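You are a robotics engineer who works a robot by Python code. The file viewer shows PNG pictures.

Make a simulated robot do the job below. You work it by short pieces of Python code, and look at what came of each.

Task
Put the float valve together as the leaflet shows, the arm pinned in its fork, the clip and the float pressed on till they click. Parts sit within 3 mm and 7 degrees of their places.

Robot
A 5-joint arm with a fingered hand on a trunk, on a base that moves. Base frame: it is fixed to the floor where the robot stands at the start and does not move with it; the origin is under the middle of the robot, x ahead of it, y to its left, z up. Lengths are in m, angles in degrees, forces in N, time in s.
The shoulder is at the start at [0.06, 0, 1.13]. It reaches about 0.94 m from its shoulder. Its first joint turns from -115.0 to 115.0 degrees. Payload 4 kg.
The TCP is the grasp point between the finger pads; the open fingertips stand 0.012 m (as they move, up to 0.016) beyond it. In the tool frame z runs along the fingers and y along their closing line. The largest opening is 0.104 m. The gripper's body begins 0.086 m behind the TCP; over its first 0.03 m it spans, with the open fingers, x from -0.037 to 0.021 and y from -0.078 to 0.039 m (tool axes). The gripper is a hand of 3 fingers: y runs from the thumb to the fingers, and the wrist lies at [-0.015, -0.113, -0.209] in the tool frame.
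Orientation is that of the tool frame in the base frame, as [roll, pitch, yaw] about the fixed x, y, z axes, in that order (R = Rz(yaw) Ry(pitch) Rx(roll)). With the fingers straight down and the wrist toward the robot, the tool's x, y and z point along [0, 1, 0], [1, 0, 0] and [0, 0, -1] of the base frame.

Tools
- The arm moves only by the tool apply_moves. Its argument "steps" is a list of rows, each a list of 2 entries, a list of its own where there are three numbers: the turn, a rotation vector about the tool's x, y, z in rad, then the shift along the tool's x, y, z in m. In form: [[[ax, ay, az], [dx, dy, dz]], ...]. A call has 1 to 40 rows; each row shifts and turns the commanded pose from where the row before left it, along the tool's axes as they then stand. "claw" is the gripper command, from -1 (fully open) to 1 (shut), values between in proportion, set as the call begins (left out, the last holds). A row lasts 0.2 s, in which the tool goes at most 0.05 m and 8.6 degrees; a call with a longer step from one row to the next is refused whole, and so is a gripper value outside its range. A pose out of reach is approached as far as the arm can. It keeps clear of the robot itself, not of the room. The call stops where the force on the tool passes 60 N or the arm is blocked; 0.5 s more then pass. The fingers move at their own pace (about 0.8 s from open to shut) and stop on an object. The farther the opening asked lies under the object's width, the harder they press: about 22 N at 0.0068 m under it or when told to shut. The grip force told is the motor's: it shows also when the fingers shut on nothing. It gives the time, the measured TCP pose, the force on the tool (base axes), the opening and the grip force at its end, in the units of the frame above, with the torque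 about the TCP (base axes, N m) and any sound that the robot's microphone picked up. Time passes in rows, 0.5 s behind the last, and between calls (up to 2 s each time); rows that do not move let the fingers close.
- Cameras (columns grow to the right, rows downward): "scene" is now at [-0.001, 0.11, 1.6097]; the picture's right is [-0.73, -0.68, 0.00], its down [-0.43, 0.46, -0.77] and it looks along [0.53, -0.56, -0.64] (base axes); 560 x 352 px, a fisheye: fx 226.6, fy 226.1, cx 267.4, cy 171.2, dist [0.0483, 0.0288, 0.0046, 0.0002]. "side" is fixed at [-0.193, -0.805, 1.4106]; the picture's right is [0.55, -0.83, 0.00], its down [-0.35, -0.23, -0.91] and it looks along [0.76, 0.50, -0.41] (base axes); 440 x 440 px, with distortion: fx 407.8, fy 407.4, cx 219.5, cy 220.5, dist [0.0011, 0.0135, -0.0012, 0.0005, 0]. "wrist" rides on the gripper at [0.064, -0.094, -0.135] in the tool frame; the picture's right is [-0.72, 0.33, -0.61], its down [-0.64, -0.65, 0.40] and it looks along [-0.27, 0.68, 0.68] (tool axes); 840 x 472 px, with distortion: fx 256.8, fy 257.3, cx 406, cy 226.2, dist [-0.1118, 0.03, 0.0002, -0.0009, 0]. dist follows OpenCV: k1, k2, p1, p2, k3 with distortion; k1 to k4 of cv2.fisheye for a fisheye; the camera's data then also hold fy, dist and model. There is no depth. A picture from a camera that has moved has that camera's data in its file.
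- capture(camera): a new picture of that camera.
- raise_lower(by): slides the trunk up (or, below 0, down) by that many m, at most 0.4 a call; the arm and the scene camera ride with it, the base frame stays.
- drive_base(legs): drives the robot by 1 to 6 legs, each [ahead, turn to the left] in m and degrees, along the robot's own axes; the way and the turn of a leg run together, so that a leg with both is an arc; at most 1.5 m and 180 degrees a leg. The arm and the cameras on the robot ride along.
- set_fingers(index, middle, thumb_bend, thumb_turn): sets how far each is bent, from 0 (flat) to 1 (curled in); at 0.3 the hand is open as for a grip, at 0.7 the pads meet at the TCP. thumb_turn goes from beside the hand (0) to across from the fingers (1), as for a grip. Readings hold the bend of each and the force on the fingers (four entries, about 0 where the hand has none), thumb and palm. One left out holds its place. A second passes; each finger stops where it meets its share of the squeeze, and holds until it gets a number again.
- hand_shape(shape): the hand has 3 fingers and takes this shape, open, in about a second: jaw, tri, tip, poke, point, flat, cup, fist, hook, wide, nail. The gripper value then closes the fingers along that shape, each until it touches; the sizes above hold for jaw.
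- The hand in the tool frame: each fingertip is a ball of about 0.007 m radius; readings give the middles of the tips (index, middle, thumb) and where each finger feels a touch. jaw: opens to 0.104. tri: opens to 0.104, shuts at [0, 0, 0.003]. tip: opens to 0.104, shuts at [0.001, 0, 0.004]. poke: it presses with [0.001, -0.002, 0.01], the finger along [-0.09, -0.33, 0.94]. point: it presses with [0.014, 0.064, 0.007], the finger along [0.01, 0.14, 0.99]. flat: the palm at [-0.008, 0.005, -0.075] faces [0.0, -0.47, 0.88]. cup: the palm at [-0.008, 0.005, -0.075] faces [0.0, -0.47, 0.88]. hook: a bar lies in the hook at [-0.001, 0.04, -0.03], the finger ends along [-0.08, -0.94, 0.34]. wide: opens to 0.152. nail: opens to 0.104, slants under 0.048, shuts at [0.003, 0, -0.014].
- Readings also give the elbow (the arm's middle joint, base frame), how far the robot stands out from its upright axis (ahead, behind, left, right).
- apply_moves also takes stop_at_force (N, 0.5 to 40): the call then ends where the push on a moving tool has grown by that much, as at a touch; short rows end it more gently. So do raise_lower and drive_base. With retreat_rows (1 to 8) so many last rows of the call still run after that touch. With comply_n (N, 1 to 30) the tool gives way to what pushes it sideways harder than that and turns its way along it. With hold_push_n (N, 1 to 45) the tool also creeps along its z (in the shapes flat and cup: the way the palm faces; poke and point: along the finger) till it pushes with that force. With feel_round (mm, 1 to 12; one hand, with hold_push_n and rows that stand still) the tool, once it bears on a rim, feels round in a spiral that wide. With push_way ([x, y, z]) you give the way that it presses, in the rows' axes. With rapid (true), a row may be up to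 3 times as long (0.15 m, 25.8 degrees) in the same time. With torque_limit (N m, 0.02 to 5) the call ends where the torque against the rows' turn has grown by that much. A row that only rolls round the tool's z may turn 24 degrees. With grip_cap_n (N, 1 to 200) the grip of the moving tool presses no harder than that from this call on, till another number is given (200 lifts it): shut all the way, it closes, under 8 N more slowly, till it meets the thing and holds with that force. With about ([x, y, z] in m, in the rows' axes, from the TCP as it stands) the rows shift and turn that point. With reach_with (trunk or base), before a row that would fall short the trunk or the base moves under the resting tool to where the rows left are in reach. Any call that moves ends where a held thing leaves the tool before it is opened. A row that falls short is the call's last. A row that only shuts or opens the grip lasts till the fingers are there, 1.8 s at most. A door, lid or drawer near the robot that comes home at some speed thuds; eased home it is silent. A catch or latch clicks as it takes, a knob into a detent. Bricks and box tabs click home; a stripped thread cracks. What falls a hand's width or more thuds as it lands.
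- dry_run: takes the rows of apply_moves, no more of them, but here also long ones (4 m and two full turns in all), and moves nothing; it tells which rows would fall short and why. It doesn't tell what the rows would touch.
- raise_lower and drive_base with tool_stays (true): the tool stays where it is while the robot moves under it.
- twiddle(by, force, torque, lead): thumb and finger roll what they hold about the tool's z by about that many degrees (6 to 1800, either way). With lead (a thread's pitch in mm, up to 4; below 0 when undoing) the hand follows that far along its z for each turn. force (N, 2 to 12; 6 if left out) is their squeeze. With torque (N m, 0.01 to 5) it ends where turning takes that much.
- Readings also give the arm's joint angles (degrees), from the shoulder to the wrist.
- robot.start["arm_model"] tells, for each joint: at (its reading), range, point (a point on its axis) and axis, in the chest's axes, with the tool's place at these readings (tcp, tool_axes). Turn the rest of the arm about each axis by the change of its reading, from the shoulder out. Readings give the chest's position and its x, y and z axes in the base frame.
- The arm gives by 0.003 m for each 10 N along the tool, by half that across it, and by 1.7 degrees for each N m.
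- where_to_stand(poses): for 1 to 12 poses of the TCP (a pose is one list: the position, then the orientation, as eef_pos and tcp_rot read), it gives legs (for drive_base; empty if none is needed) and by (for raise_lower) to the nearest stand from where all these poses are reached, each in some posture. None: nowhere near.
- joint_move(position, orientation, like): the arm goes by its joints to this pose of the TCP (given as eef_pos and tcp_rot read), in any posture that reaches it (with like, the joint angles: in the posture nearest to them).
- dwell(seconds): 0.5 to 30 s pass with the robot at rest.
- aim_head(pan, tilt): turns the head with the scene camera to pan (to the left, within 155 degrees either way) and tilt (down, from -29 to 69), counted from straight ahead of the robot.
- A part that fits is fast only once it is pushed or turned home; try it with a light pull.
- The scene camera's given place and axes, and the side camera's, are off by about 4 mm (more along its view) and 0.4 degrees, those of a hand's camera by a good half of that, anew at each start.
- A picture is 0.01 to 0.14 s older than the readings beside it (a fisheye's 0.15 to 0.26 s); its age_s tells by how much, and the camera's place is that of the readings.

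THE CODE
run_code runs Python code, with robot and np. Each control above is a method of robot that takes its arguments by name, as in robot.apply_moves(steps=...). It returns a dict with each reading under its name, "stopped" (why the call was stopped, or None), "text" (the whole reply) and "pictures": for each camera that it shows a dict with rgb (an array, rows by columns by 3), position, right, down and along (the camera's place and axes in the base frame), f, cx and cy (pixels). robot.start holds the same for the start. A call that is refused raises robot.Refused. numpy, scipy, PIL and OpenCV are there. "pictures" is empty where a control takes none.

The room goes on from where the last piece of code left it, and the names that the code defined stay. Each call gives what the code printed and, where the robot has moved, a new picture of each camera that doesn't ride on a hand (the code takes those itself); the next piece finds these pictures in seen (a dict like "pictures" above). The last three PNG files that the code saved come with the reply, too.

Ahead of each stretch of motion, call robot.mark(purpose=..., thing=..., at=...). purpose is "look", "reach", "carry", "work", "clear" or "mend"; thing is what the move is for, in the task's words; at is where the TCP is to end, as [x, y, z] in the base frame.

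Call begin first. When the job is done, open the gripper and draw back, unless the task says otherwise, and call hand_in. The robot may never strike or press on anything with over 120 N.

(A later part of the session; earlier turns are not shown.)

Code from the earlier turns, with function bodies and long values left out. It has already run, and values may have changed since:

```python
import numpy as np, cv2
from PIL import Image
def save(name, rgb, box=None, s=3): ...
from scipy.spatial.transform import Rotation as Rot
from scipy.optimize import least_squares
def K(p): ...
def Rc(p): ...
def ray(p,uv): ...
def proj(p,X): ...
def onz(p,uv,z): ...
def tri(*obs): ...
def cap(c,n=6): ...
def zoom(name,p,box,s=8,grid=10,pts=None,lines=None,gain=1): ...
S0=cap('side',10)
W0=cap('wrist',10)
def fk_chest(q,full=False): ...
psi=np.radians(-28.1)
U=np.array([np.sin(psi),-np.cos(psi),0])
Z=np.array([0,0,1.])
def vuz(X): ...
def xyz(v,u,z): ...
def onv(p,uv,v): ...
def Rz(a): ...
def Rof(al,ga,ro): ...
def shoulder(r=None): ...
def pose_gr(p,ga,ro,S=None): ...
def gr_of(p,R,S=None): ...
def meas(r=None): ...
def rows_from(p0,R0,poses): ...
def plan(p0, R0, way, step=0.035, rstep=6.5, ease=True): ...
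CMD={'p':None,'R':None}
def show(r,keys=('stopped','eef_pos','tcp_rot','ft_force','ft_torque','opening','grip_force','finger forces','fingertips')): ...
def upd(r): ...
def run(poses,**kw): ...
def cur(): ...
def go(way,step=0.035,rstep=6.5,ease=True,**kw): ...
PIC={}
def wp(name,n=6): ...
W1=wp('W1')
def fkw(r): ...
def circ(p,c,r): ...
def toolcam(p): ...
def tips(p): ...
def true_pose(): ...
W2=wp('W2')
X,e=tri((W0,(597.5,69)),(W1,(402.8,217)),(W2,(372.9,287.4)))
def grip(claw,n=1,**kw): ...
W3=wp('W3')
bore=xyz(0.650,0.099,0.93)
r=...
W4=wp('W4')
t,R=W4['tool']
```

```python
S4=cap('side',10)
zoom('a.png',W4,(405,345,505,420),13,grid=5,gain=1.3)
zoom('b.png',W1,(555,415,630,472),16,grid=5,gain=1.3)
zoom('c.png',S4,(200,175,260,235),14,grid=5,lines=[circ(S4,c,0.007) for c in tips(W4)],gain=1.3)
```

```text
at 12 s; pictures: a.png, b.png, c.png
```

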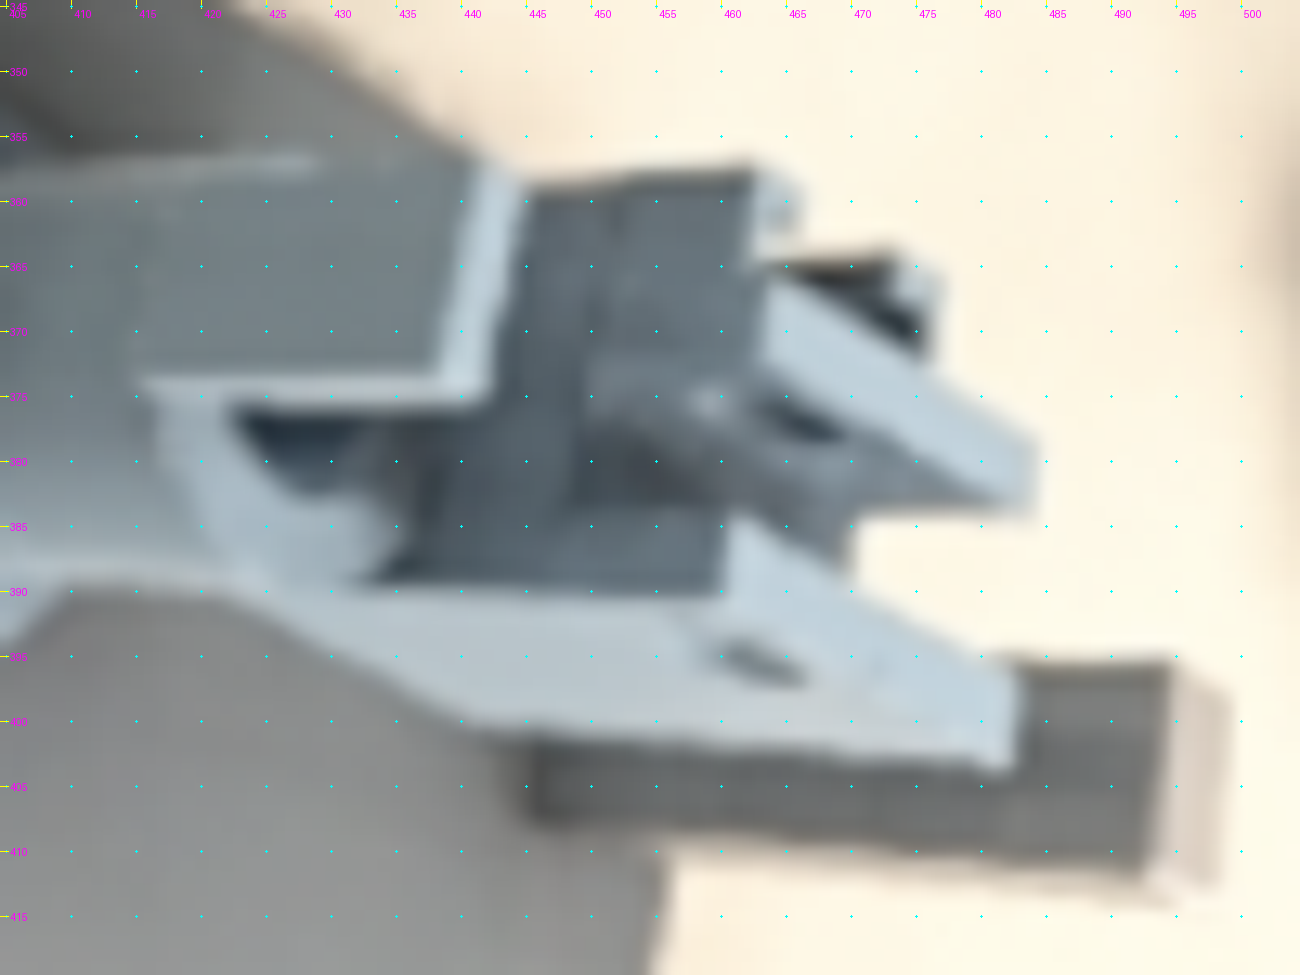

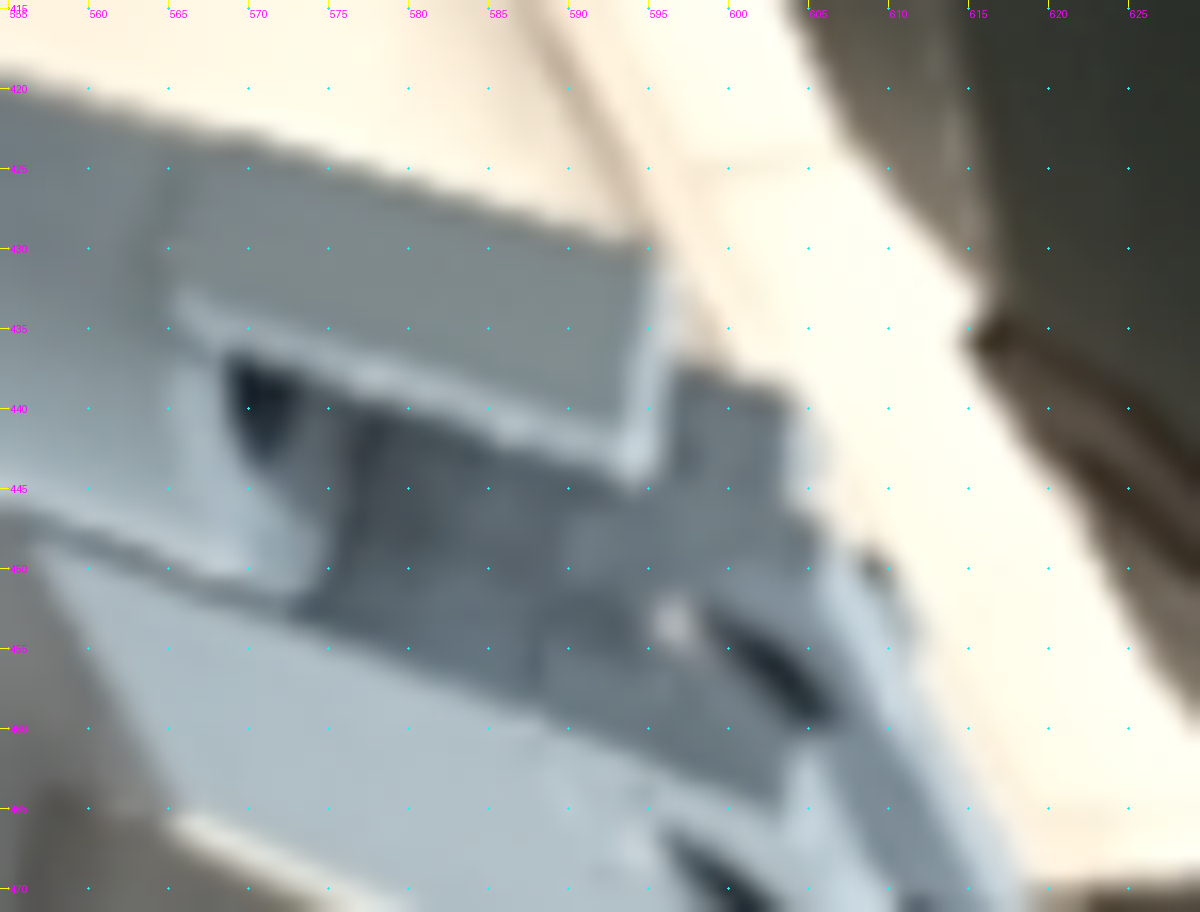

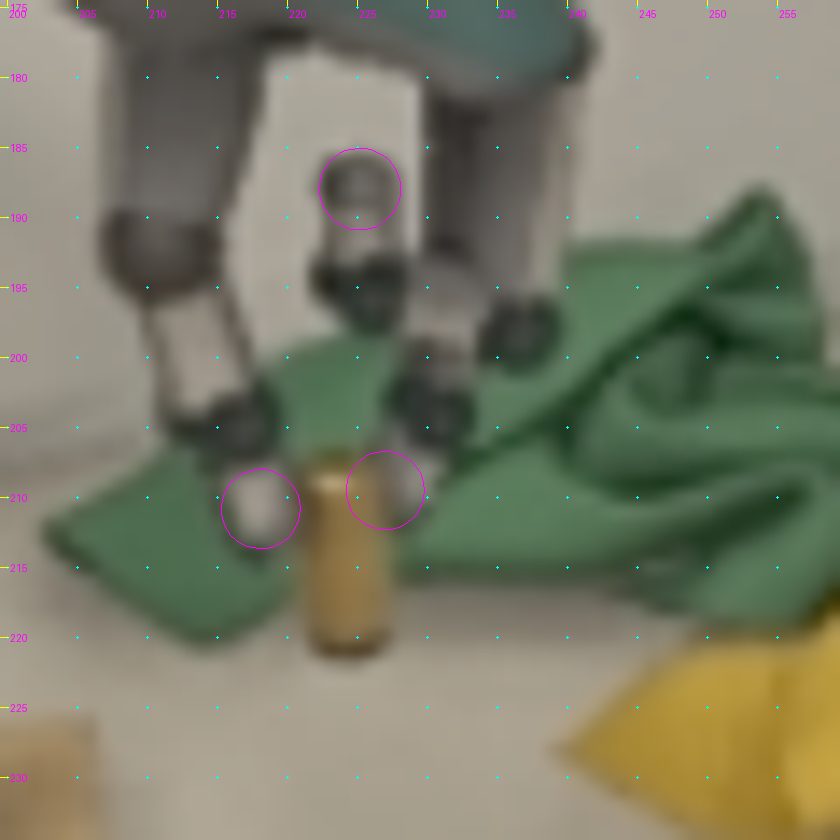

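```python
PIC['S0']=S0
MT=np.array([0.0637,-0.0940,-0.1351])
MR=Rot.from_matrix([p['tool'][1].T@Rc(p) for n,p in PIC.items() if n[0]=='W']).mean().as_matrix()
def tool0(p):
    t1,R1=toolcam(p);t2,R2=p['tool']
    return (t1+t2)/2,Rot.from_matrix([R1,R2]).mean().as_matrix()
def rv(v): return Rot.from_rotvec(v).as_matrix()
PAR={};PRI={}
def par(n,v,s=None):
    if n not in PAR: PAR[n]=np.array(v,float).reshape(-1)
    if s is not None: PRI[n]=(np.array(v,float).reshape(-1),np.array(s,float))
par('mount',np.zeros(6),[.002]*3+[np.radians(.25)]*3)
par('side',np.zeros(6),[.004]*3+[np.radians(.4)]*3)
for n in PIC:
    if n[0]=='W': par('e'+n,np.zeros(6),[.0004]*3+[np.radians(.1)]*3)
def toolof(n,Q=None):
    Q=Q or PAR
    p=PIC[n]
    if 't0' not in p: p['t0']=tool0(p)
    t,R=p['t0'];e=Q.get('e'+n,np.zeros(6)); return t+e[:3],rv(e[3:])@R
def camof(n,Q=None):
    Q=Q or PAR
    p=PIC[n];q=dict(p)
    if n[0]=='S':
        pos=p['position']+Q['side'][:3];R=rv(Q['side'][3:])@Rc(p)
    else:
        t,Rt=toolof(n,Q);pos=t+Rt@(MT+Q['mount'][:3]);R=Rt@rv(Q['mount'][3:])@MR
    q['position']=pos;q['right'],q['down'],q['along']=R.T;return q
def fastproj(q,X):
    c=(X-q['position'])@np.array([q['right'],q['down'],q['along']]).T
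    x,y=c[:,0]/c[:,2],c[:,1]/c[:,2];k1,k2,p1,p2,k3=q['dist'];r2=x*x+y*y;k=1+k1*r2+k2*r2**2+k3*r2**3
    return np.c_[q['f']*(x*k+2*p1*x*y+p2*(r2+2*x*x))+q['cx'],q['fy']*(y*k+p1*(r2+2*y*y)+2*p2*x*y)+q['cy']]
FX=dict(bw=.05,u0=-.05,u1=.115,zb=.87,zt=.85,sw=.008,s0=-.017,s1=-.013,zs=.966,c1=.005,c2=.011,cu0=.014,cu1=.044,zc=.965,pw=.009,p0=.092,p1=.1,zp=.948,hu=.025,hz=.957)
for k,v in FX.items(): par(k,[v],[.01])
PRI['s1']=(np.array([-.013]),np.array([1e-5]))
par('fix',[bore[0],bore[1],psi],[.02,.02,.1])
def frame(f):
    c,s=np.cos(f[2]),np.sin(f[2]); return np.array([f[0],f[1],0]),np.array([[c,s,0],[s,-c,0],[0,0,1]]).T
def val(Q,a):
    if not isinstance(a,str): return a
    return -Q[a[1:]][0] if a[0]=='-' else Q[a][0]
def F(v,u,z,fr='fix'):
    def f(Q,n):
        o,M=frame(Q[fr]);return o+M@np.array([val(Q,v),val(Q,u),val(Q,z)])
    f.label=f'{fr}({v},{u},{z})';return f
def Pt(name,init=None):
    if init is not None: par(name,init,[.02]*3)
    f=lambda Q,n:Q[name];f.label=name;return f
def Tl(x):
    def f(Q,n):
        t,R=toolof(n,Q);return t+R@(Q[x] if isinstance(x,str) else np.array(x))
    f.label='tool'+str(x);return f
OBS=[]
def ob(n,f,uv,s=0.5): OBS.append((n,f,np.array(uv,float),s))
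for a,uv in [(('-sw','s0','zs'),(438.2,373.5)),(('-sw','s1','zs'),(442.2,375.6)),(('sw','s0','zs'),(441,356.7)),(('sw','s1','zs'),(445,359)),
 (('-c2','cu0','zc'),(460.2,390.5)),(('-c1','cu0','zc'),(460.8,383.6)),(('-c2','cu1','zc'),(482.6,403.8)),(('-c1','cu1','zc'),(483.2,396.5)),
 (('c1','cu0','zc'),(463,372.3)),(('c2','cu0','zc'),(463.7,365.5)),(('c1','cu1','zc'),(484,384.5)),(('c2','cu1','zc'),(484.6,378)),
 (('pw','p0','zp'),(494.8,395.3)),(('-pw','p0','zp'),(492.8,411.8)),(('pw','p1','zp'),(499.5,398)),(('-pw','p0','zb'),(445.2,407.8)),
 (('-bw','u0','zb'),(343,401.5)),(('-bw','u1','zb'),(449.8,448.8)),(('-c2','hu','hz'),(463,395.8)),(('c1','hu','hz'),(466.5,377))]: ob('W4',F(*a),uv)
for a,uv in [(('-sw','s0','zs'),(593.3,442.3)),(('-sw','s1','zs'),(595.3,444.8)),(('sw','s0','zs'),(595.2,429.8)),(('-c2','cu0','zc'),(603.5,465.5)),(('-c1','cu0','zc'),(604.3,460.7)),
 (('c1','cu0','zc'),(605.7,452)),(('c2','cu0','zc'),(606.3,447.7)),(('-bw','u0','zb'),(501.5,429)),(('bw','u0','zb'),(527.8,374.3)),(('c1','hu','hz'),(602.5,456)),(('-c2','hu','hz'),(599.8,469.5)),(('-bw','u0','zt'),(490,424))]: ob('W1',F(*a),uv,.7)
for a,uv in [(('-bw','u1','zt'),(250,322.5)),(('bw','u1','zt'),(287,309)),(('-bw','u0','zt'),(214.5,285)),(('-bw','u1','zb'),(250,315)),(('bw','u1','zb'),(287.3,302)),(('-bw','u0','zb'),(214,278.3)),
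 (('-c2','hu','hz'),(244.3,256.5)),(('-sw','s0','zs'),(236,245.2)),(('-pw','p1','zp'),(263.3,276)),(('pw','p1','zp'),(270.3,273.7)),(('-pw','p1','zb'),(262.8,305)),(('-c2','cu1','zc'),(249.3,257.5))]: ob('S0',F(*a),uv,.6)
f=Pt('plg',X)
for n,uv in [('W0',(597.5,69)),('W1',(402.8,217)),('W2',(372.9,287.4)),('S0',(170.7,219.3))]: ob(n,f,uv,.6)
f=Pt('tc1',[0.667,-0.0096,0.86])
for n,uv in [('W0',(554,57.5)),('W1',(358,206.3)),('W2',(302,273.5)),('S0',(158.7,227))]: ob(n,f,uv,.6)
f=Pt('tc2',[0.7575,-0.1289,0.86])
for n,uv in [('W0',(619.5,85.5)),('W4',(171.5,150)),('S0',(206.7,225.7))]: ob(n,f,uv,.8)
f=Pt('tc3',[0.5486,-0.2842,0.86])
for n,uv in [('W1',(481.8,384.3)),('W4',(298,360)),('S0',(209.3,269.5))]: ob(n,f,uv,.8)
f=Pt('tc4',[0.46,-0.1634,0.86])
for n,uv in [('W1',(392.5,434.3)),('S0',(151,270.3))]: ob(n,f,uv,.6)
f=Pt('tape',[0.714,-0.3089,0.864])
for n,uv in [('W0',(658,180.5)),('W2',(519.5,352.5)),('W4',(326.5,220)),('S0',(249.5,245.2))]: ob(n,f,uv,.8)
f=Pt('pintip',[0.645,-0.105,0.894])
for n,uv in [('W0',(606,110.7)),('W1',(425.3,256.7)),('W2',(411.3,343.7)),('S0',(178,227.7))]: ob(n,f,uv,.7)
ob('W2',Tl(W2['r']['fingertips'][0]),(406.8,249.1),.6)
def resid(Q,verbose=False):
    out=[];by={}
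    for o in OBS: by.setdefault(o[0],[]).append(o)
    for n,L in by.items():
        q=camof(n,Q);uv=fastproj(q,np.array([o[1](Q,n) for o in L]))
        for o,w in zip(L,uv):
            out.append((w-o[2])/o[3])
            if verbose and np.linalg.norm(w-o[2])>verbose: print(n,o[1].label,np.round(w-o[2],1))
    for k,(m,s) in PRI.items(): out.append((Q[k]-m)/s)
    return np.concatenate(out)
def solve(verbose=1.2,only=None):
    ks=only or list(PAR);sz=np.cumsum([0]+[len(PAR[k]) for k in ks])
    def un(x):
        Q=dict(PAR);Q.update({k:x[sz[i]:sz[i+1]] for i,k in enumerate(ks)});return Q
    s=least_squares(lambda x:resid(un(x)),np.concatenate([PAR[k] for k in ks]),x_scale=1e-3,loss='soft_l1',f_scale=2,max_nfev=25)
    PAR.update(un(s.x));C=np.sqrt(np.diag(np.linalg.pinv(s.jac.T@s.jac)))
    global SD; SD={k:C[sz[i]:sz[i+1]] for i,k in enumerate(ks)}
    resid(PAR,verbose);print('cost',s.cost,len(s.fun)-len(s.x))
import time;t=time.time();solve();print(time.time()-t)
for k in PAR: print(k,np.round(PAR[k]*1000,1),np.round(SD[k]*1000,1))
print(np.degrees(PAR['fix'][2]))
```

```text
W1 fix(c2,cu0,zc) [-0.1 -1.5]
W1 fix(-c2,hu,hz) [1.2 1.6]
cost 26.95750024487429 138
1.7963385581970215
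mount [ 0.2 -0.6 -0.3 -1.3 -1.3  0.4] [0.7 1.1 1.3 2.4 2.2 2. ]
side [ 1.7 -0.7 -1.1  0.7  1.2  1.4] [3.4 3.2 3.2 3.4 3.7 2.9]
eW1 [ 0.2  0.1  0.2 -0.7  0.1  0.3] [0.4 0.3 0.4 1.5 1.6 1.4]
eW0 [ 0.  -0.   0.   0.  -0.4  0.1] [0.4 0.4 0.4 1.7 1.6 1.5]
eW2 [-0.2  0.1 -0.2  0.2  0.   0.3] [0.4 0.4 0.4 1.7 1.7 1.7]
eW3 [ 0. -0. -0.  0.  0. -0.] [0.4 0.4 0.4 1.7 1.7 1.7]
eW4 [-0.1 -0.1 -0.1  0.3 -0.2 -0.7] [0.4 0.4 0.4 1.7 1.6 1.7]
bw [48.8] [0.4]
u0 [-50.1] [0.8]
u1 [113.3] [1.1]
zb [872.1] [1.8]
zt [851.8] [1.9]
sw [7.6] [0.2]
s0 [-18.1] [0.5]
s1 [-13.] [0.]
zs [966.3] [1.6]
c1 [5.6] [0.2]
c2 [11.8] [0.2]
cu0 [13.3] [0.7]
cu1 [47.1] [0.8]
zc [966.1] [1.6]
pw [8.6] [0.3]
p0 [90.4] [1.1]
p1 [99.1] [1.1]
zp [948.] [1.6]
hu [26.] [0.9]
hz [958.5] [1.7]
fix [ 524.3 -395.6 -490.4] [0.9 1.5 3.6]
plg [669.6 -55.6 897.5] [1.6 1.2 2.3]
tc1 [666.6  -9.3 860.5] [1.6 1.  2.5]
tc2 [ 755.2 -128.4  861.2] [2.1 1.4 2.4]
tc3 [ 548.  -284.5  860.2] [1.1 1.5 2.3]
tc4 [ 459.5 -164.2  861.3] [1.1 1.5 2.3]
tape [ 712.8 -307.9  864.9] [1.6 1.8 2.1]
pintip [ 646.  -106.   893.3] [1.4 1.4 2.2]
-28.096736734012858
at 12 s; pictures: none, as the robot has not moved
```

```python
def g(k): return PAR[k][0]
def FW(v,u,z,fr='fix'):
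    o,M=frame(PAR[fr]);return o+M@np.array([v,u,z])
def Finv(X,fr='fix'):
    o,M=frame(PAR[fr]);return M.T@(X-o)
def boxl(v0,v1,u0,u1,z0,z1,fr='fix'):
    L=[[FW(v,u,z,fr) for v,u in[(v0,u0),(v1,u0),(v1,u1),(v0,u1),(v0,u0)]] for z in(z0,z1)]
    return L+[[FW(v,u,z0,fr),FW(v,u,z1,fr)] for v in(v0,v1) for u in(u0,u1)]
def ring(c,ax,r):
    ax=np.array(ax,float);ax/=np.linalg.norm(ax);e1=np.cross(ax,[0.3,0.5,0.81]);e1/=np.linalg.norm(e1);e2=np.cross(ax,e1);t=np.linspace(0,2*np.pi,40)
    return c+r*(np.outer(np.cos(t),e1)+np.outer(np.sin(t),e2))
def fixlines():
    L=boxl(-g('sw'),g('sw'),g('s0'),g('s1'),.93,g('zs'))+boxl(-g('c2'),-g('c1'),g('cu0'),g('cu1'),.947,g('zc'))+boxl(g('c1'),g('c2'),g('cu0'),g('cu1'),.947,g('zc'))+boxl(-g('pw'),g('pw'),g('p0'),g('p1'),g('zb'),g('zp'))
    return L
def pl(q,L): return [fastproj(q,np.array(l)) for l in L]
def zring(zb=.930,r1=.0075,r2=.0135): return [ring(FW(0,0,zb),Z,r1),ring(FW(0,0,zb),Z,r2),ring(FW(0,0,.878),Z,.021)]
zoom('a.png',W4,(370,340,505,420),9,grid=0,gain=1.3,lines=pl(camof('W4'),fixlines()+zring()))
zoom('b.png',W1,(515,400,630,472),10,grid=0,gain=1.3,lines=pl(camof('W1'),fixlines()+zring()))
t,R=toolof('W4')
Ls=[ring(t+R@np.array([0.0,-0.0035,z]),R[:,2],.0068) for z in(-0.0025,0.030)]
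zoom('c.png',W4,(350,250,430,320),12,lines=pl(camof('W4'),Ls),gain=1.2)
```

```text
at 12 s; pictures: a.png, b.png, c.png
```

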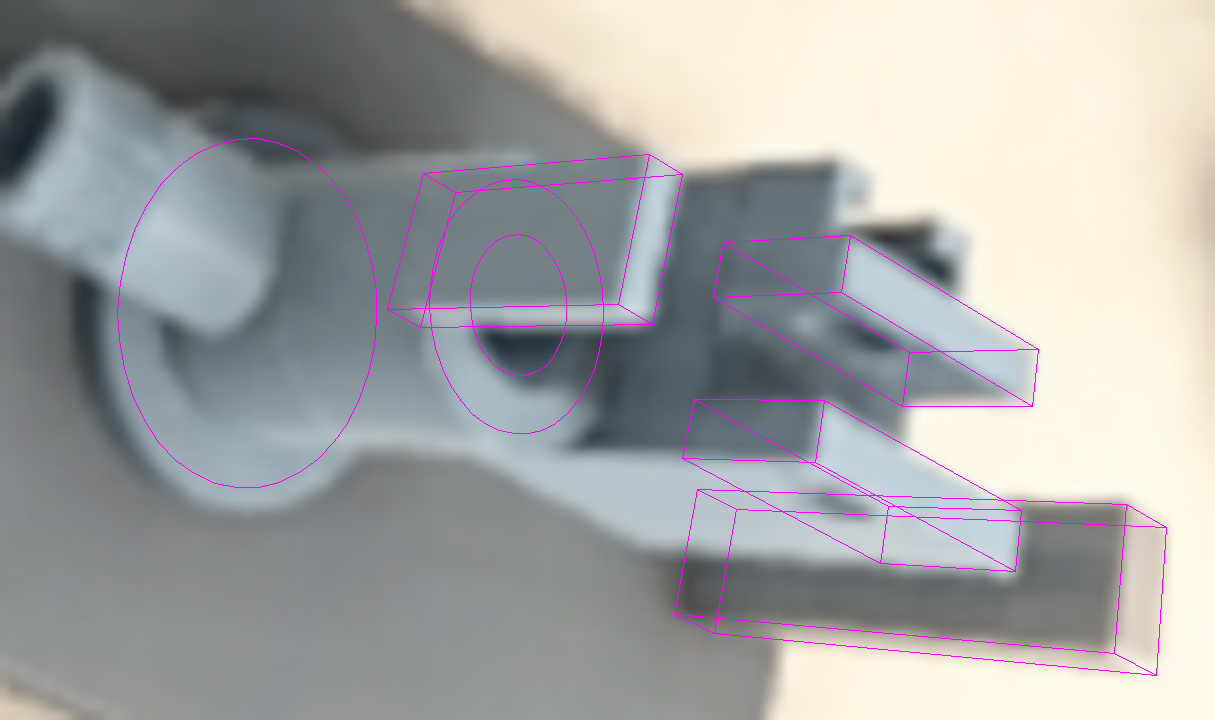

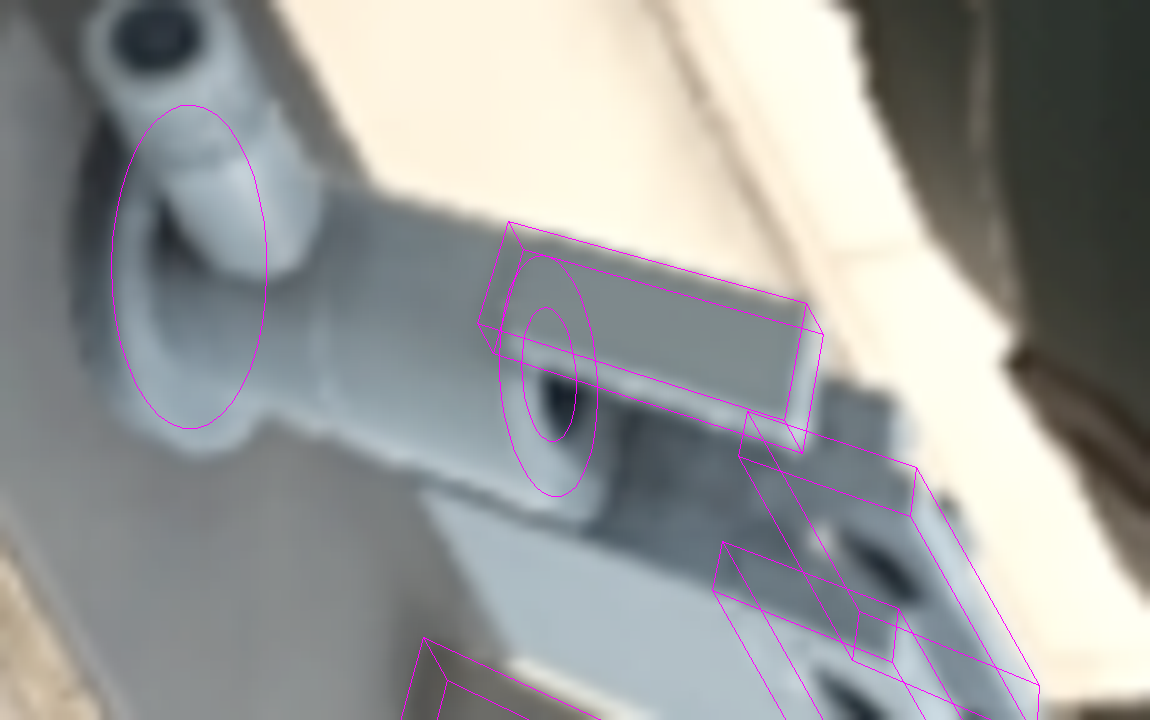

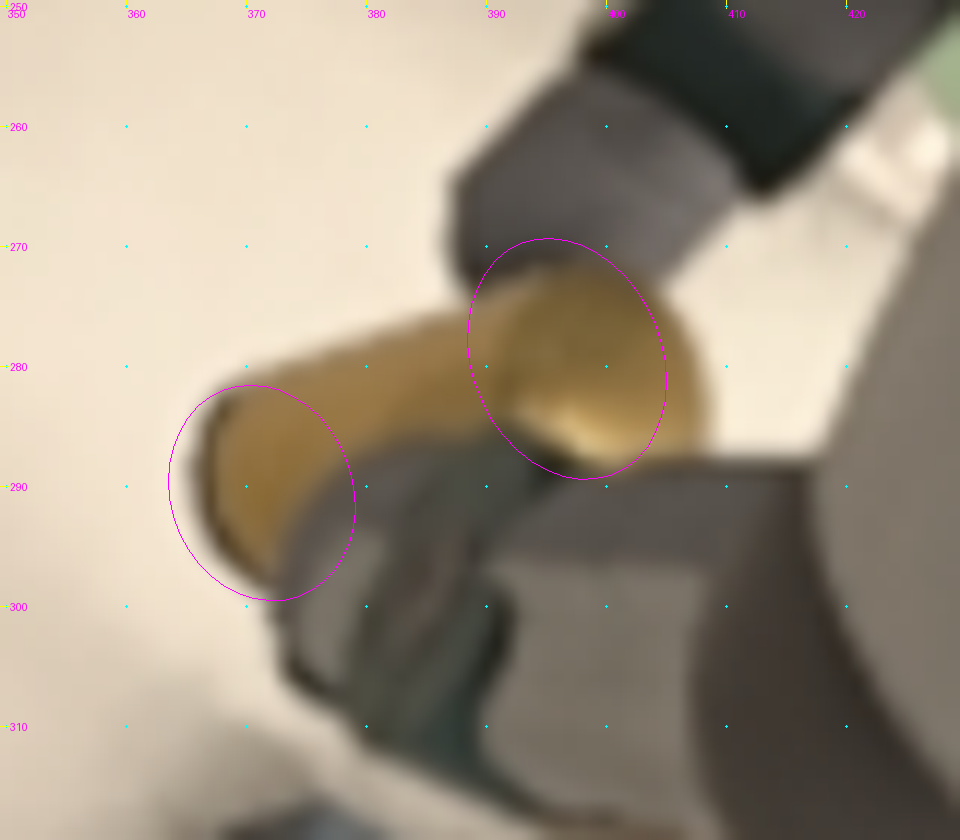

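```python
PIC['S4']=S4
def toolplane(n,wn,uv,ax,c):
    t,R=toolof(wn);q=camof(n);o=R.T@(q['position']-t);d=R.T@ray(q,uv);return o+d*(c-o[ax])/d[ax]
for nm,uv,x in [('mid PIP',(236.3,198.5),-.011),('mid DIP',(225.8,195.5),-.01),('mid tip',(225.2,188),-.0095),('idx DIP',(230.5,204),0),('thumb IP',(216.8,205),0),('thumb MP',(211,192),0),('thumb tip',(218,211),0)]: print(nm,toolplane('S4','W4',uv,0,x))
t,R=toolof('W4')
for a,b in [((399.7,281.3),(223.6,208.3)),((372.3,290),(224.1,220.3))]:
    Xp,e=tri((camof('W4'),a),(camof('S4'),b));print(R.T@(Xp-t),e)
print(toolplane('W4','W4',(372.3,290),2,0.029),toolplane('W4','W4',(372.3,290),2,0.031),toolplane('W4','W4',(399.7,281.3),2,-0.003))
```

```text
mid PIP [-0.011   0.0277 -0.0254]
mid DIP [-0.01   -0.0007 -0.0379]
mid tip [-0.0095 -0.002  -0.0573]
idx DIP [ 0.      0.0174 -0.0086]
thumb IP [ 0.     -0.0203 -0.0128]
thumb MP [ 0.     -0.0354 -0.0494]
thumb tip [ 0.     -0.0172  0.0038]
[-0.0028 -0.003  -0.0019] [array([-0.1,  0.1]), array([ 0., -0.])]
[-0.0013 -0.0013  0.032 ] [array([ 0.3, -0.3]), array([-0.1,  0.1])]
[-0.     -0.0033  0.029 ] [-0.0008 -0.0022  0.031 ] [-0.0022 -0.0037 -0.003 ]
at 12 s; pictures: none, as the robot has not moved
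```

```python
def solve_axis(pt_tool,ax_tool,pt_w,ax_w,g0=37,r0=0,S=None):
    pt_tool=np.array(pt_tool);ax_tool=np.array(ax_tool,float);ax_tool/=np.linalg.norm(ax_tool);ax_w=np.array(ax_w,float)/np.linalg.norm(ax_w)
    def f(x):
        R=pose_gr(x[:3],x[3],x[4],S);return np.r_[(x[:3]+R@pt_tool-pt_w)*10,R@ax_tool-ax_w]
    s=least_squares(f,np.r_[pt_w,g0,r0],x_scale=[.01,.01,.01,1,1],xtol=1e-12,ftol=1e-12)
    if s.cost>1e-9: print('!! residual',s.fun)
    return s.x[:3],s.x[3],s.x[4]
pb=np.array([-0.001,-0.0018,0.0315]);pax=pb-np.array([-0.0025,-0.0033,-0.0025])
w1=solve_axis(pb,pax,FW(0,0,0.940),-Z);print(w1,Rot.from_matrix(pose_gr(*w1)).as_euler('xyz',degrees=True))
up=lambda w,dz:(w[0]+Z*dz,w[1],w[2])
r=go([(w1[0]+Z*0.045-U*0.025,w1[1],w1[2]),up(w1,0.028),w1],step=0.018)
def addpic(n):
    p=wp(n);par('e'+n,np.zeros(6),[.0004]*3+[np.radians(.1)]*3);print('tool',tool0(p)[0],'cmd',CMD['p'],'diff',None if CMD['p'] is None else (tool0(p)[0]-CMD['p'])*1000);return p
W5=addpic('W5')
save('a.png',W5['rgb'],None,1.6)
t,R=toolof('W5')
zoom('b.png',W5,(310,250,450,370),8,gain=1.3)
zoom('c.png',W5,(310,250,450,370),8,grid=0,gain=1.3,lines=pl(camof('W5'),fixlines()+zring(r1=.008,r2=.015)+[ring(t+R@pb,Z,.0068)]))
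```

```text
(array([ 0.5283, -0.3957,  0.9713]), np.float64(34.55183170919249), np.float64(-4.452761763006448)) [-177.4739    2.5237   52.2811]
err mm [-1.2198  0.1627 -1.1156] deg [-0.0584 -0.1141 -0.0756]
stopped: None | eef_pos: [0.5271, -0.3955, 0.9702] | tcp_rot: [-177.6, 2.5, 52.2] | ft_force: [1.1, -0.1, -1.2] | ft_torque: [-0.01, -0.03, -0.03] | opening: 0.0116 | grip_force: 9.2 | finger forces: [7.7, 0.0, 0.1, 0.0, 7.6, 0.0] | fingertips: [[0.0013, 0.0086, 0.0041], [-0.0095, -0.002, -0.0584], [0.0016, -0.0165, 0.0018]]
tool [ 0.5276 -0.3952  0.9705] cmd [ 0.5283 -0.3957  0.9713] diff [-0.7418  0.4784 -0.8654]
at 15 s; pictures: scene, side, a.png, b.png, c.png
```

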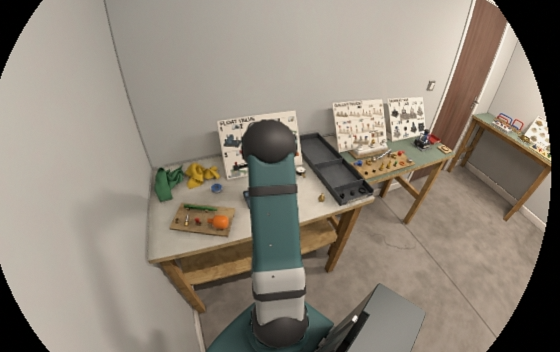

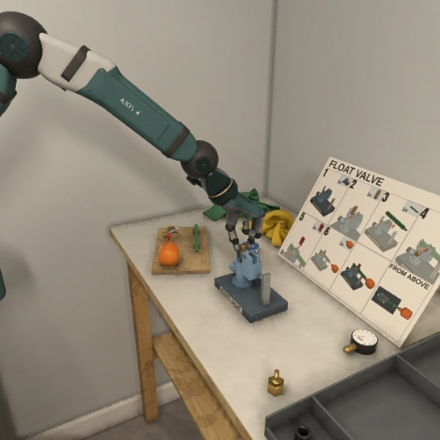

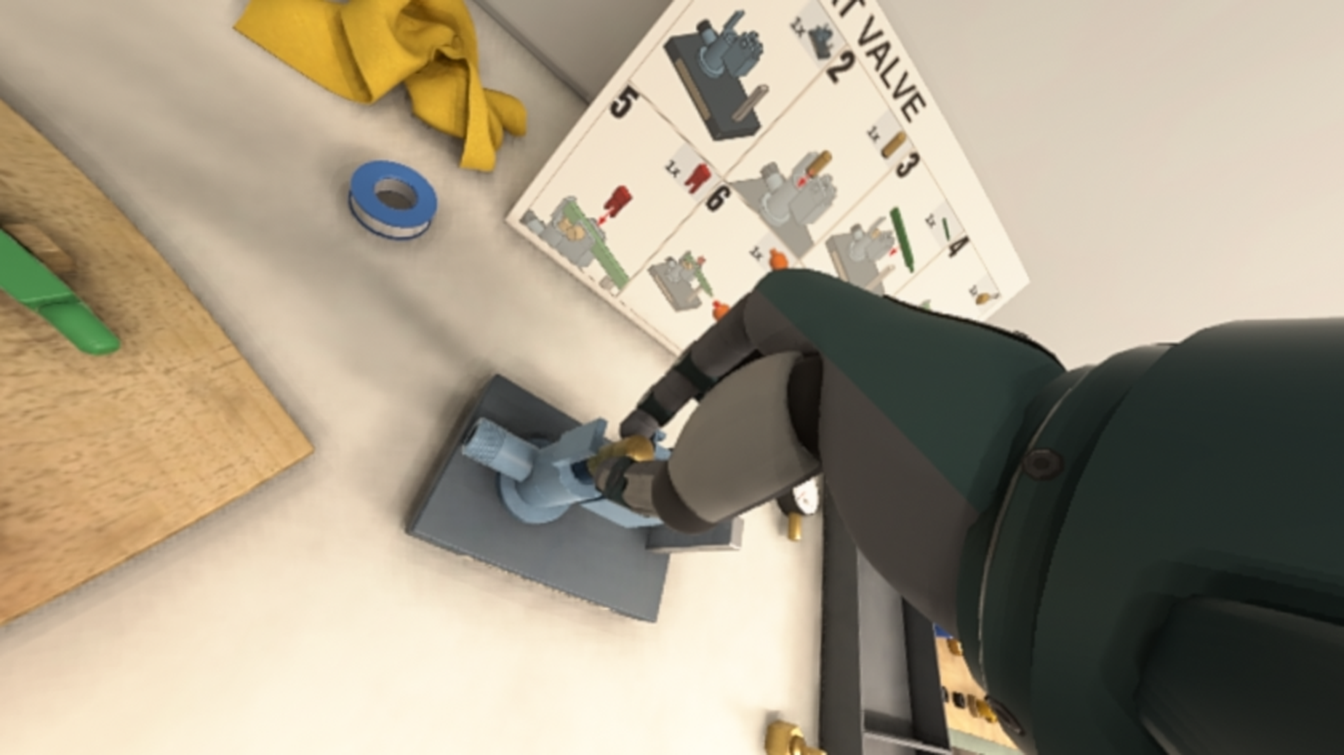

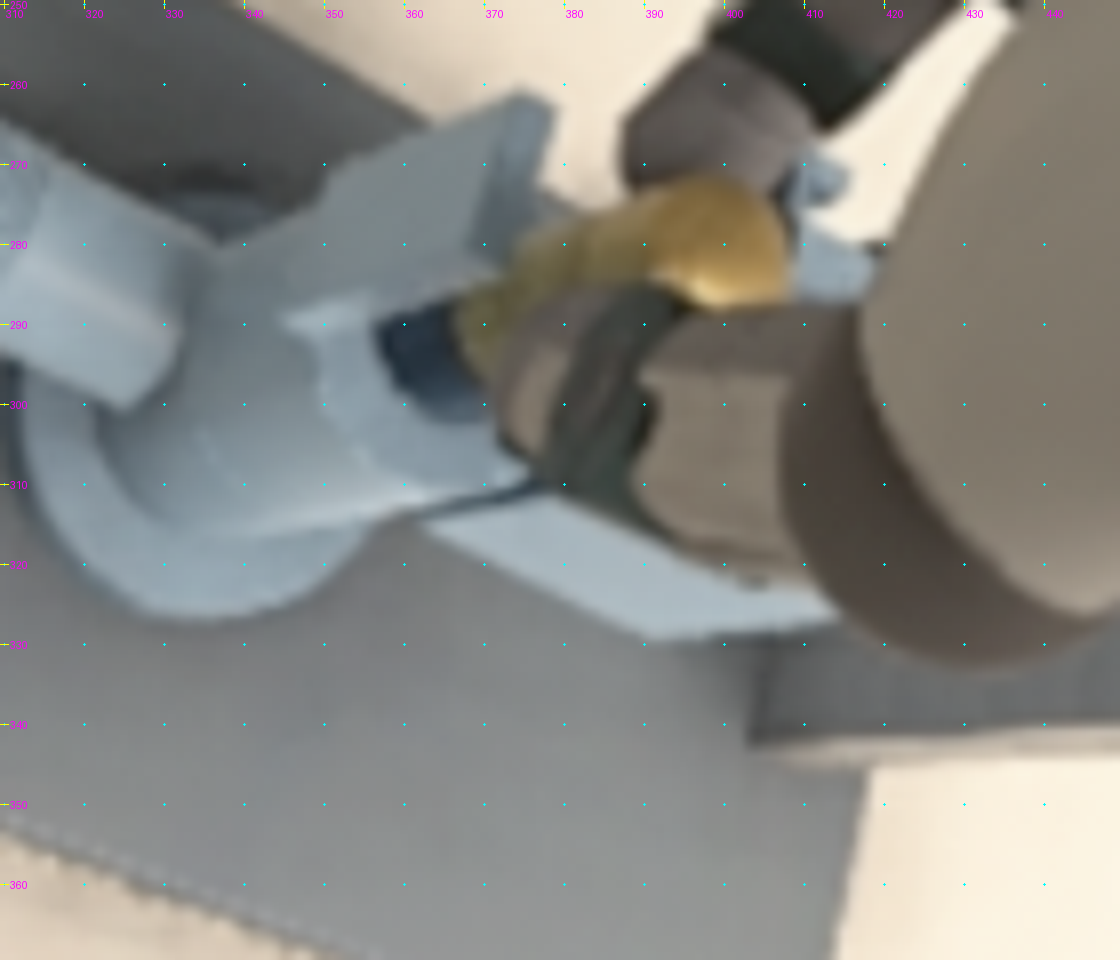

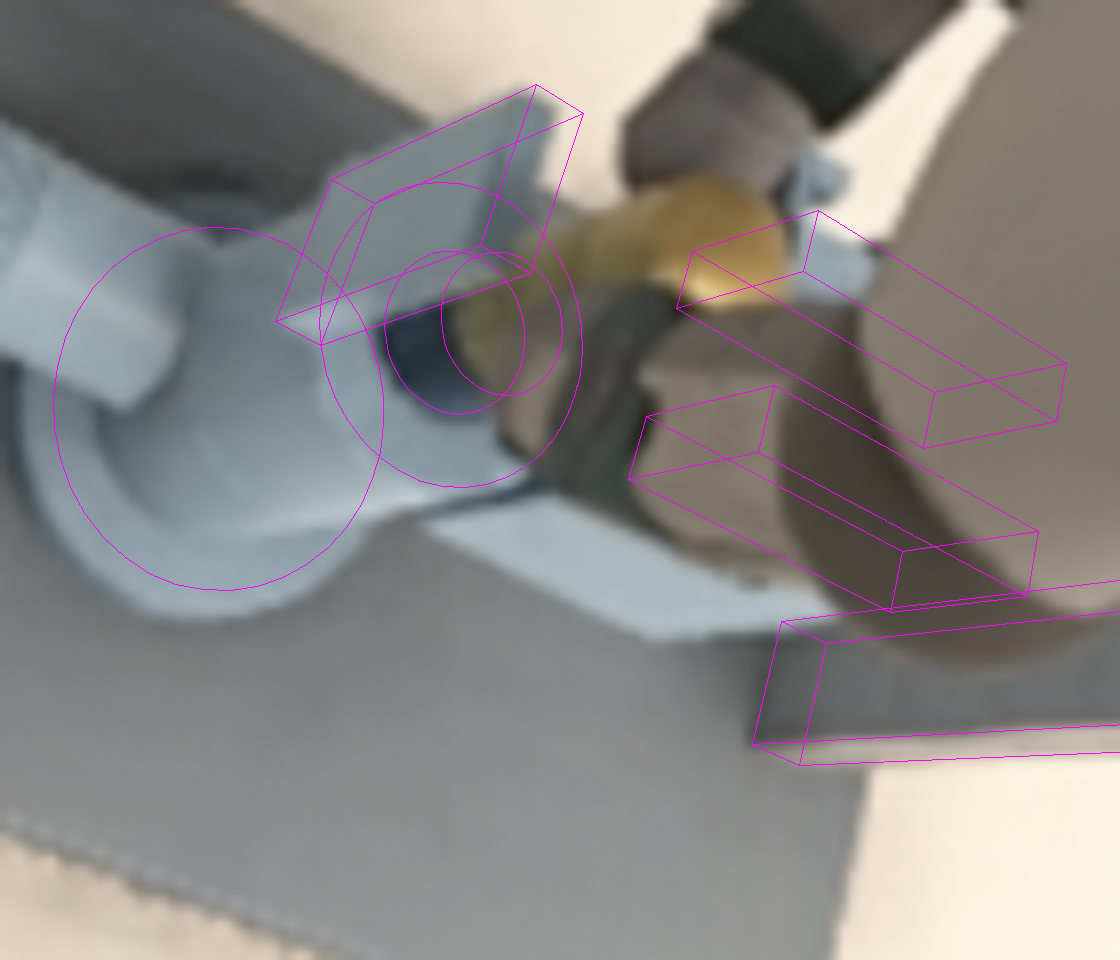

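```python
zoom('a.png',W5,(240,225,330,345),10,grid=5,gain=1.3)
zoom('b.png',W5,(385,320,475,395),12,grid=5,gain=1.3)
im=Image.fromarray(W5['rgb']).crop((300,0,660,230)).resize((1800,1150),Image.LANCZOS).rotate(48,expand=True,resample=Image.BICUBIC).crop((350,250,1950,1750)); im.save('c.png')
```

```text
at 15 s; pictures: a.png, b.png, c.png
```

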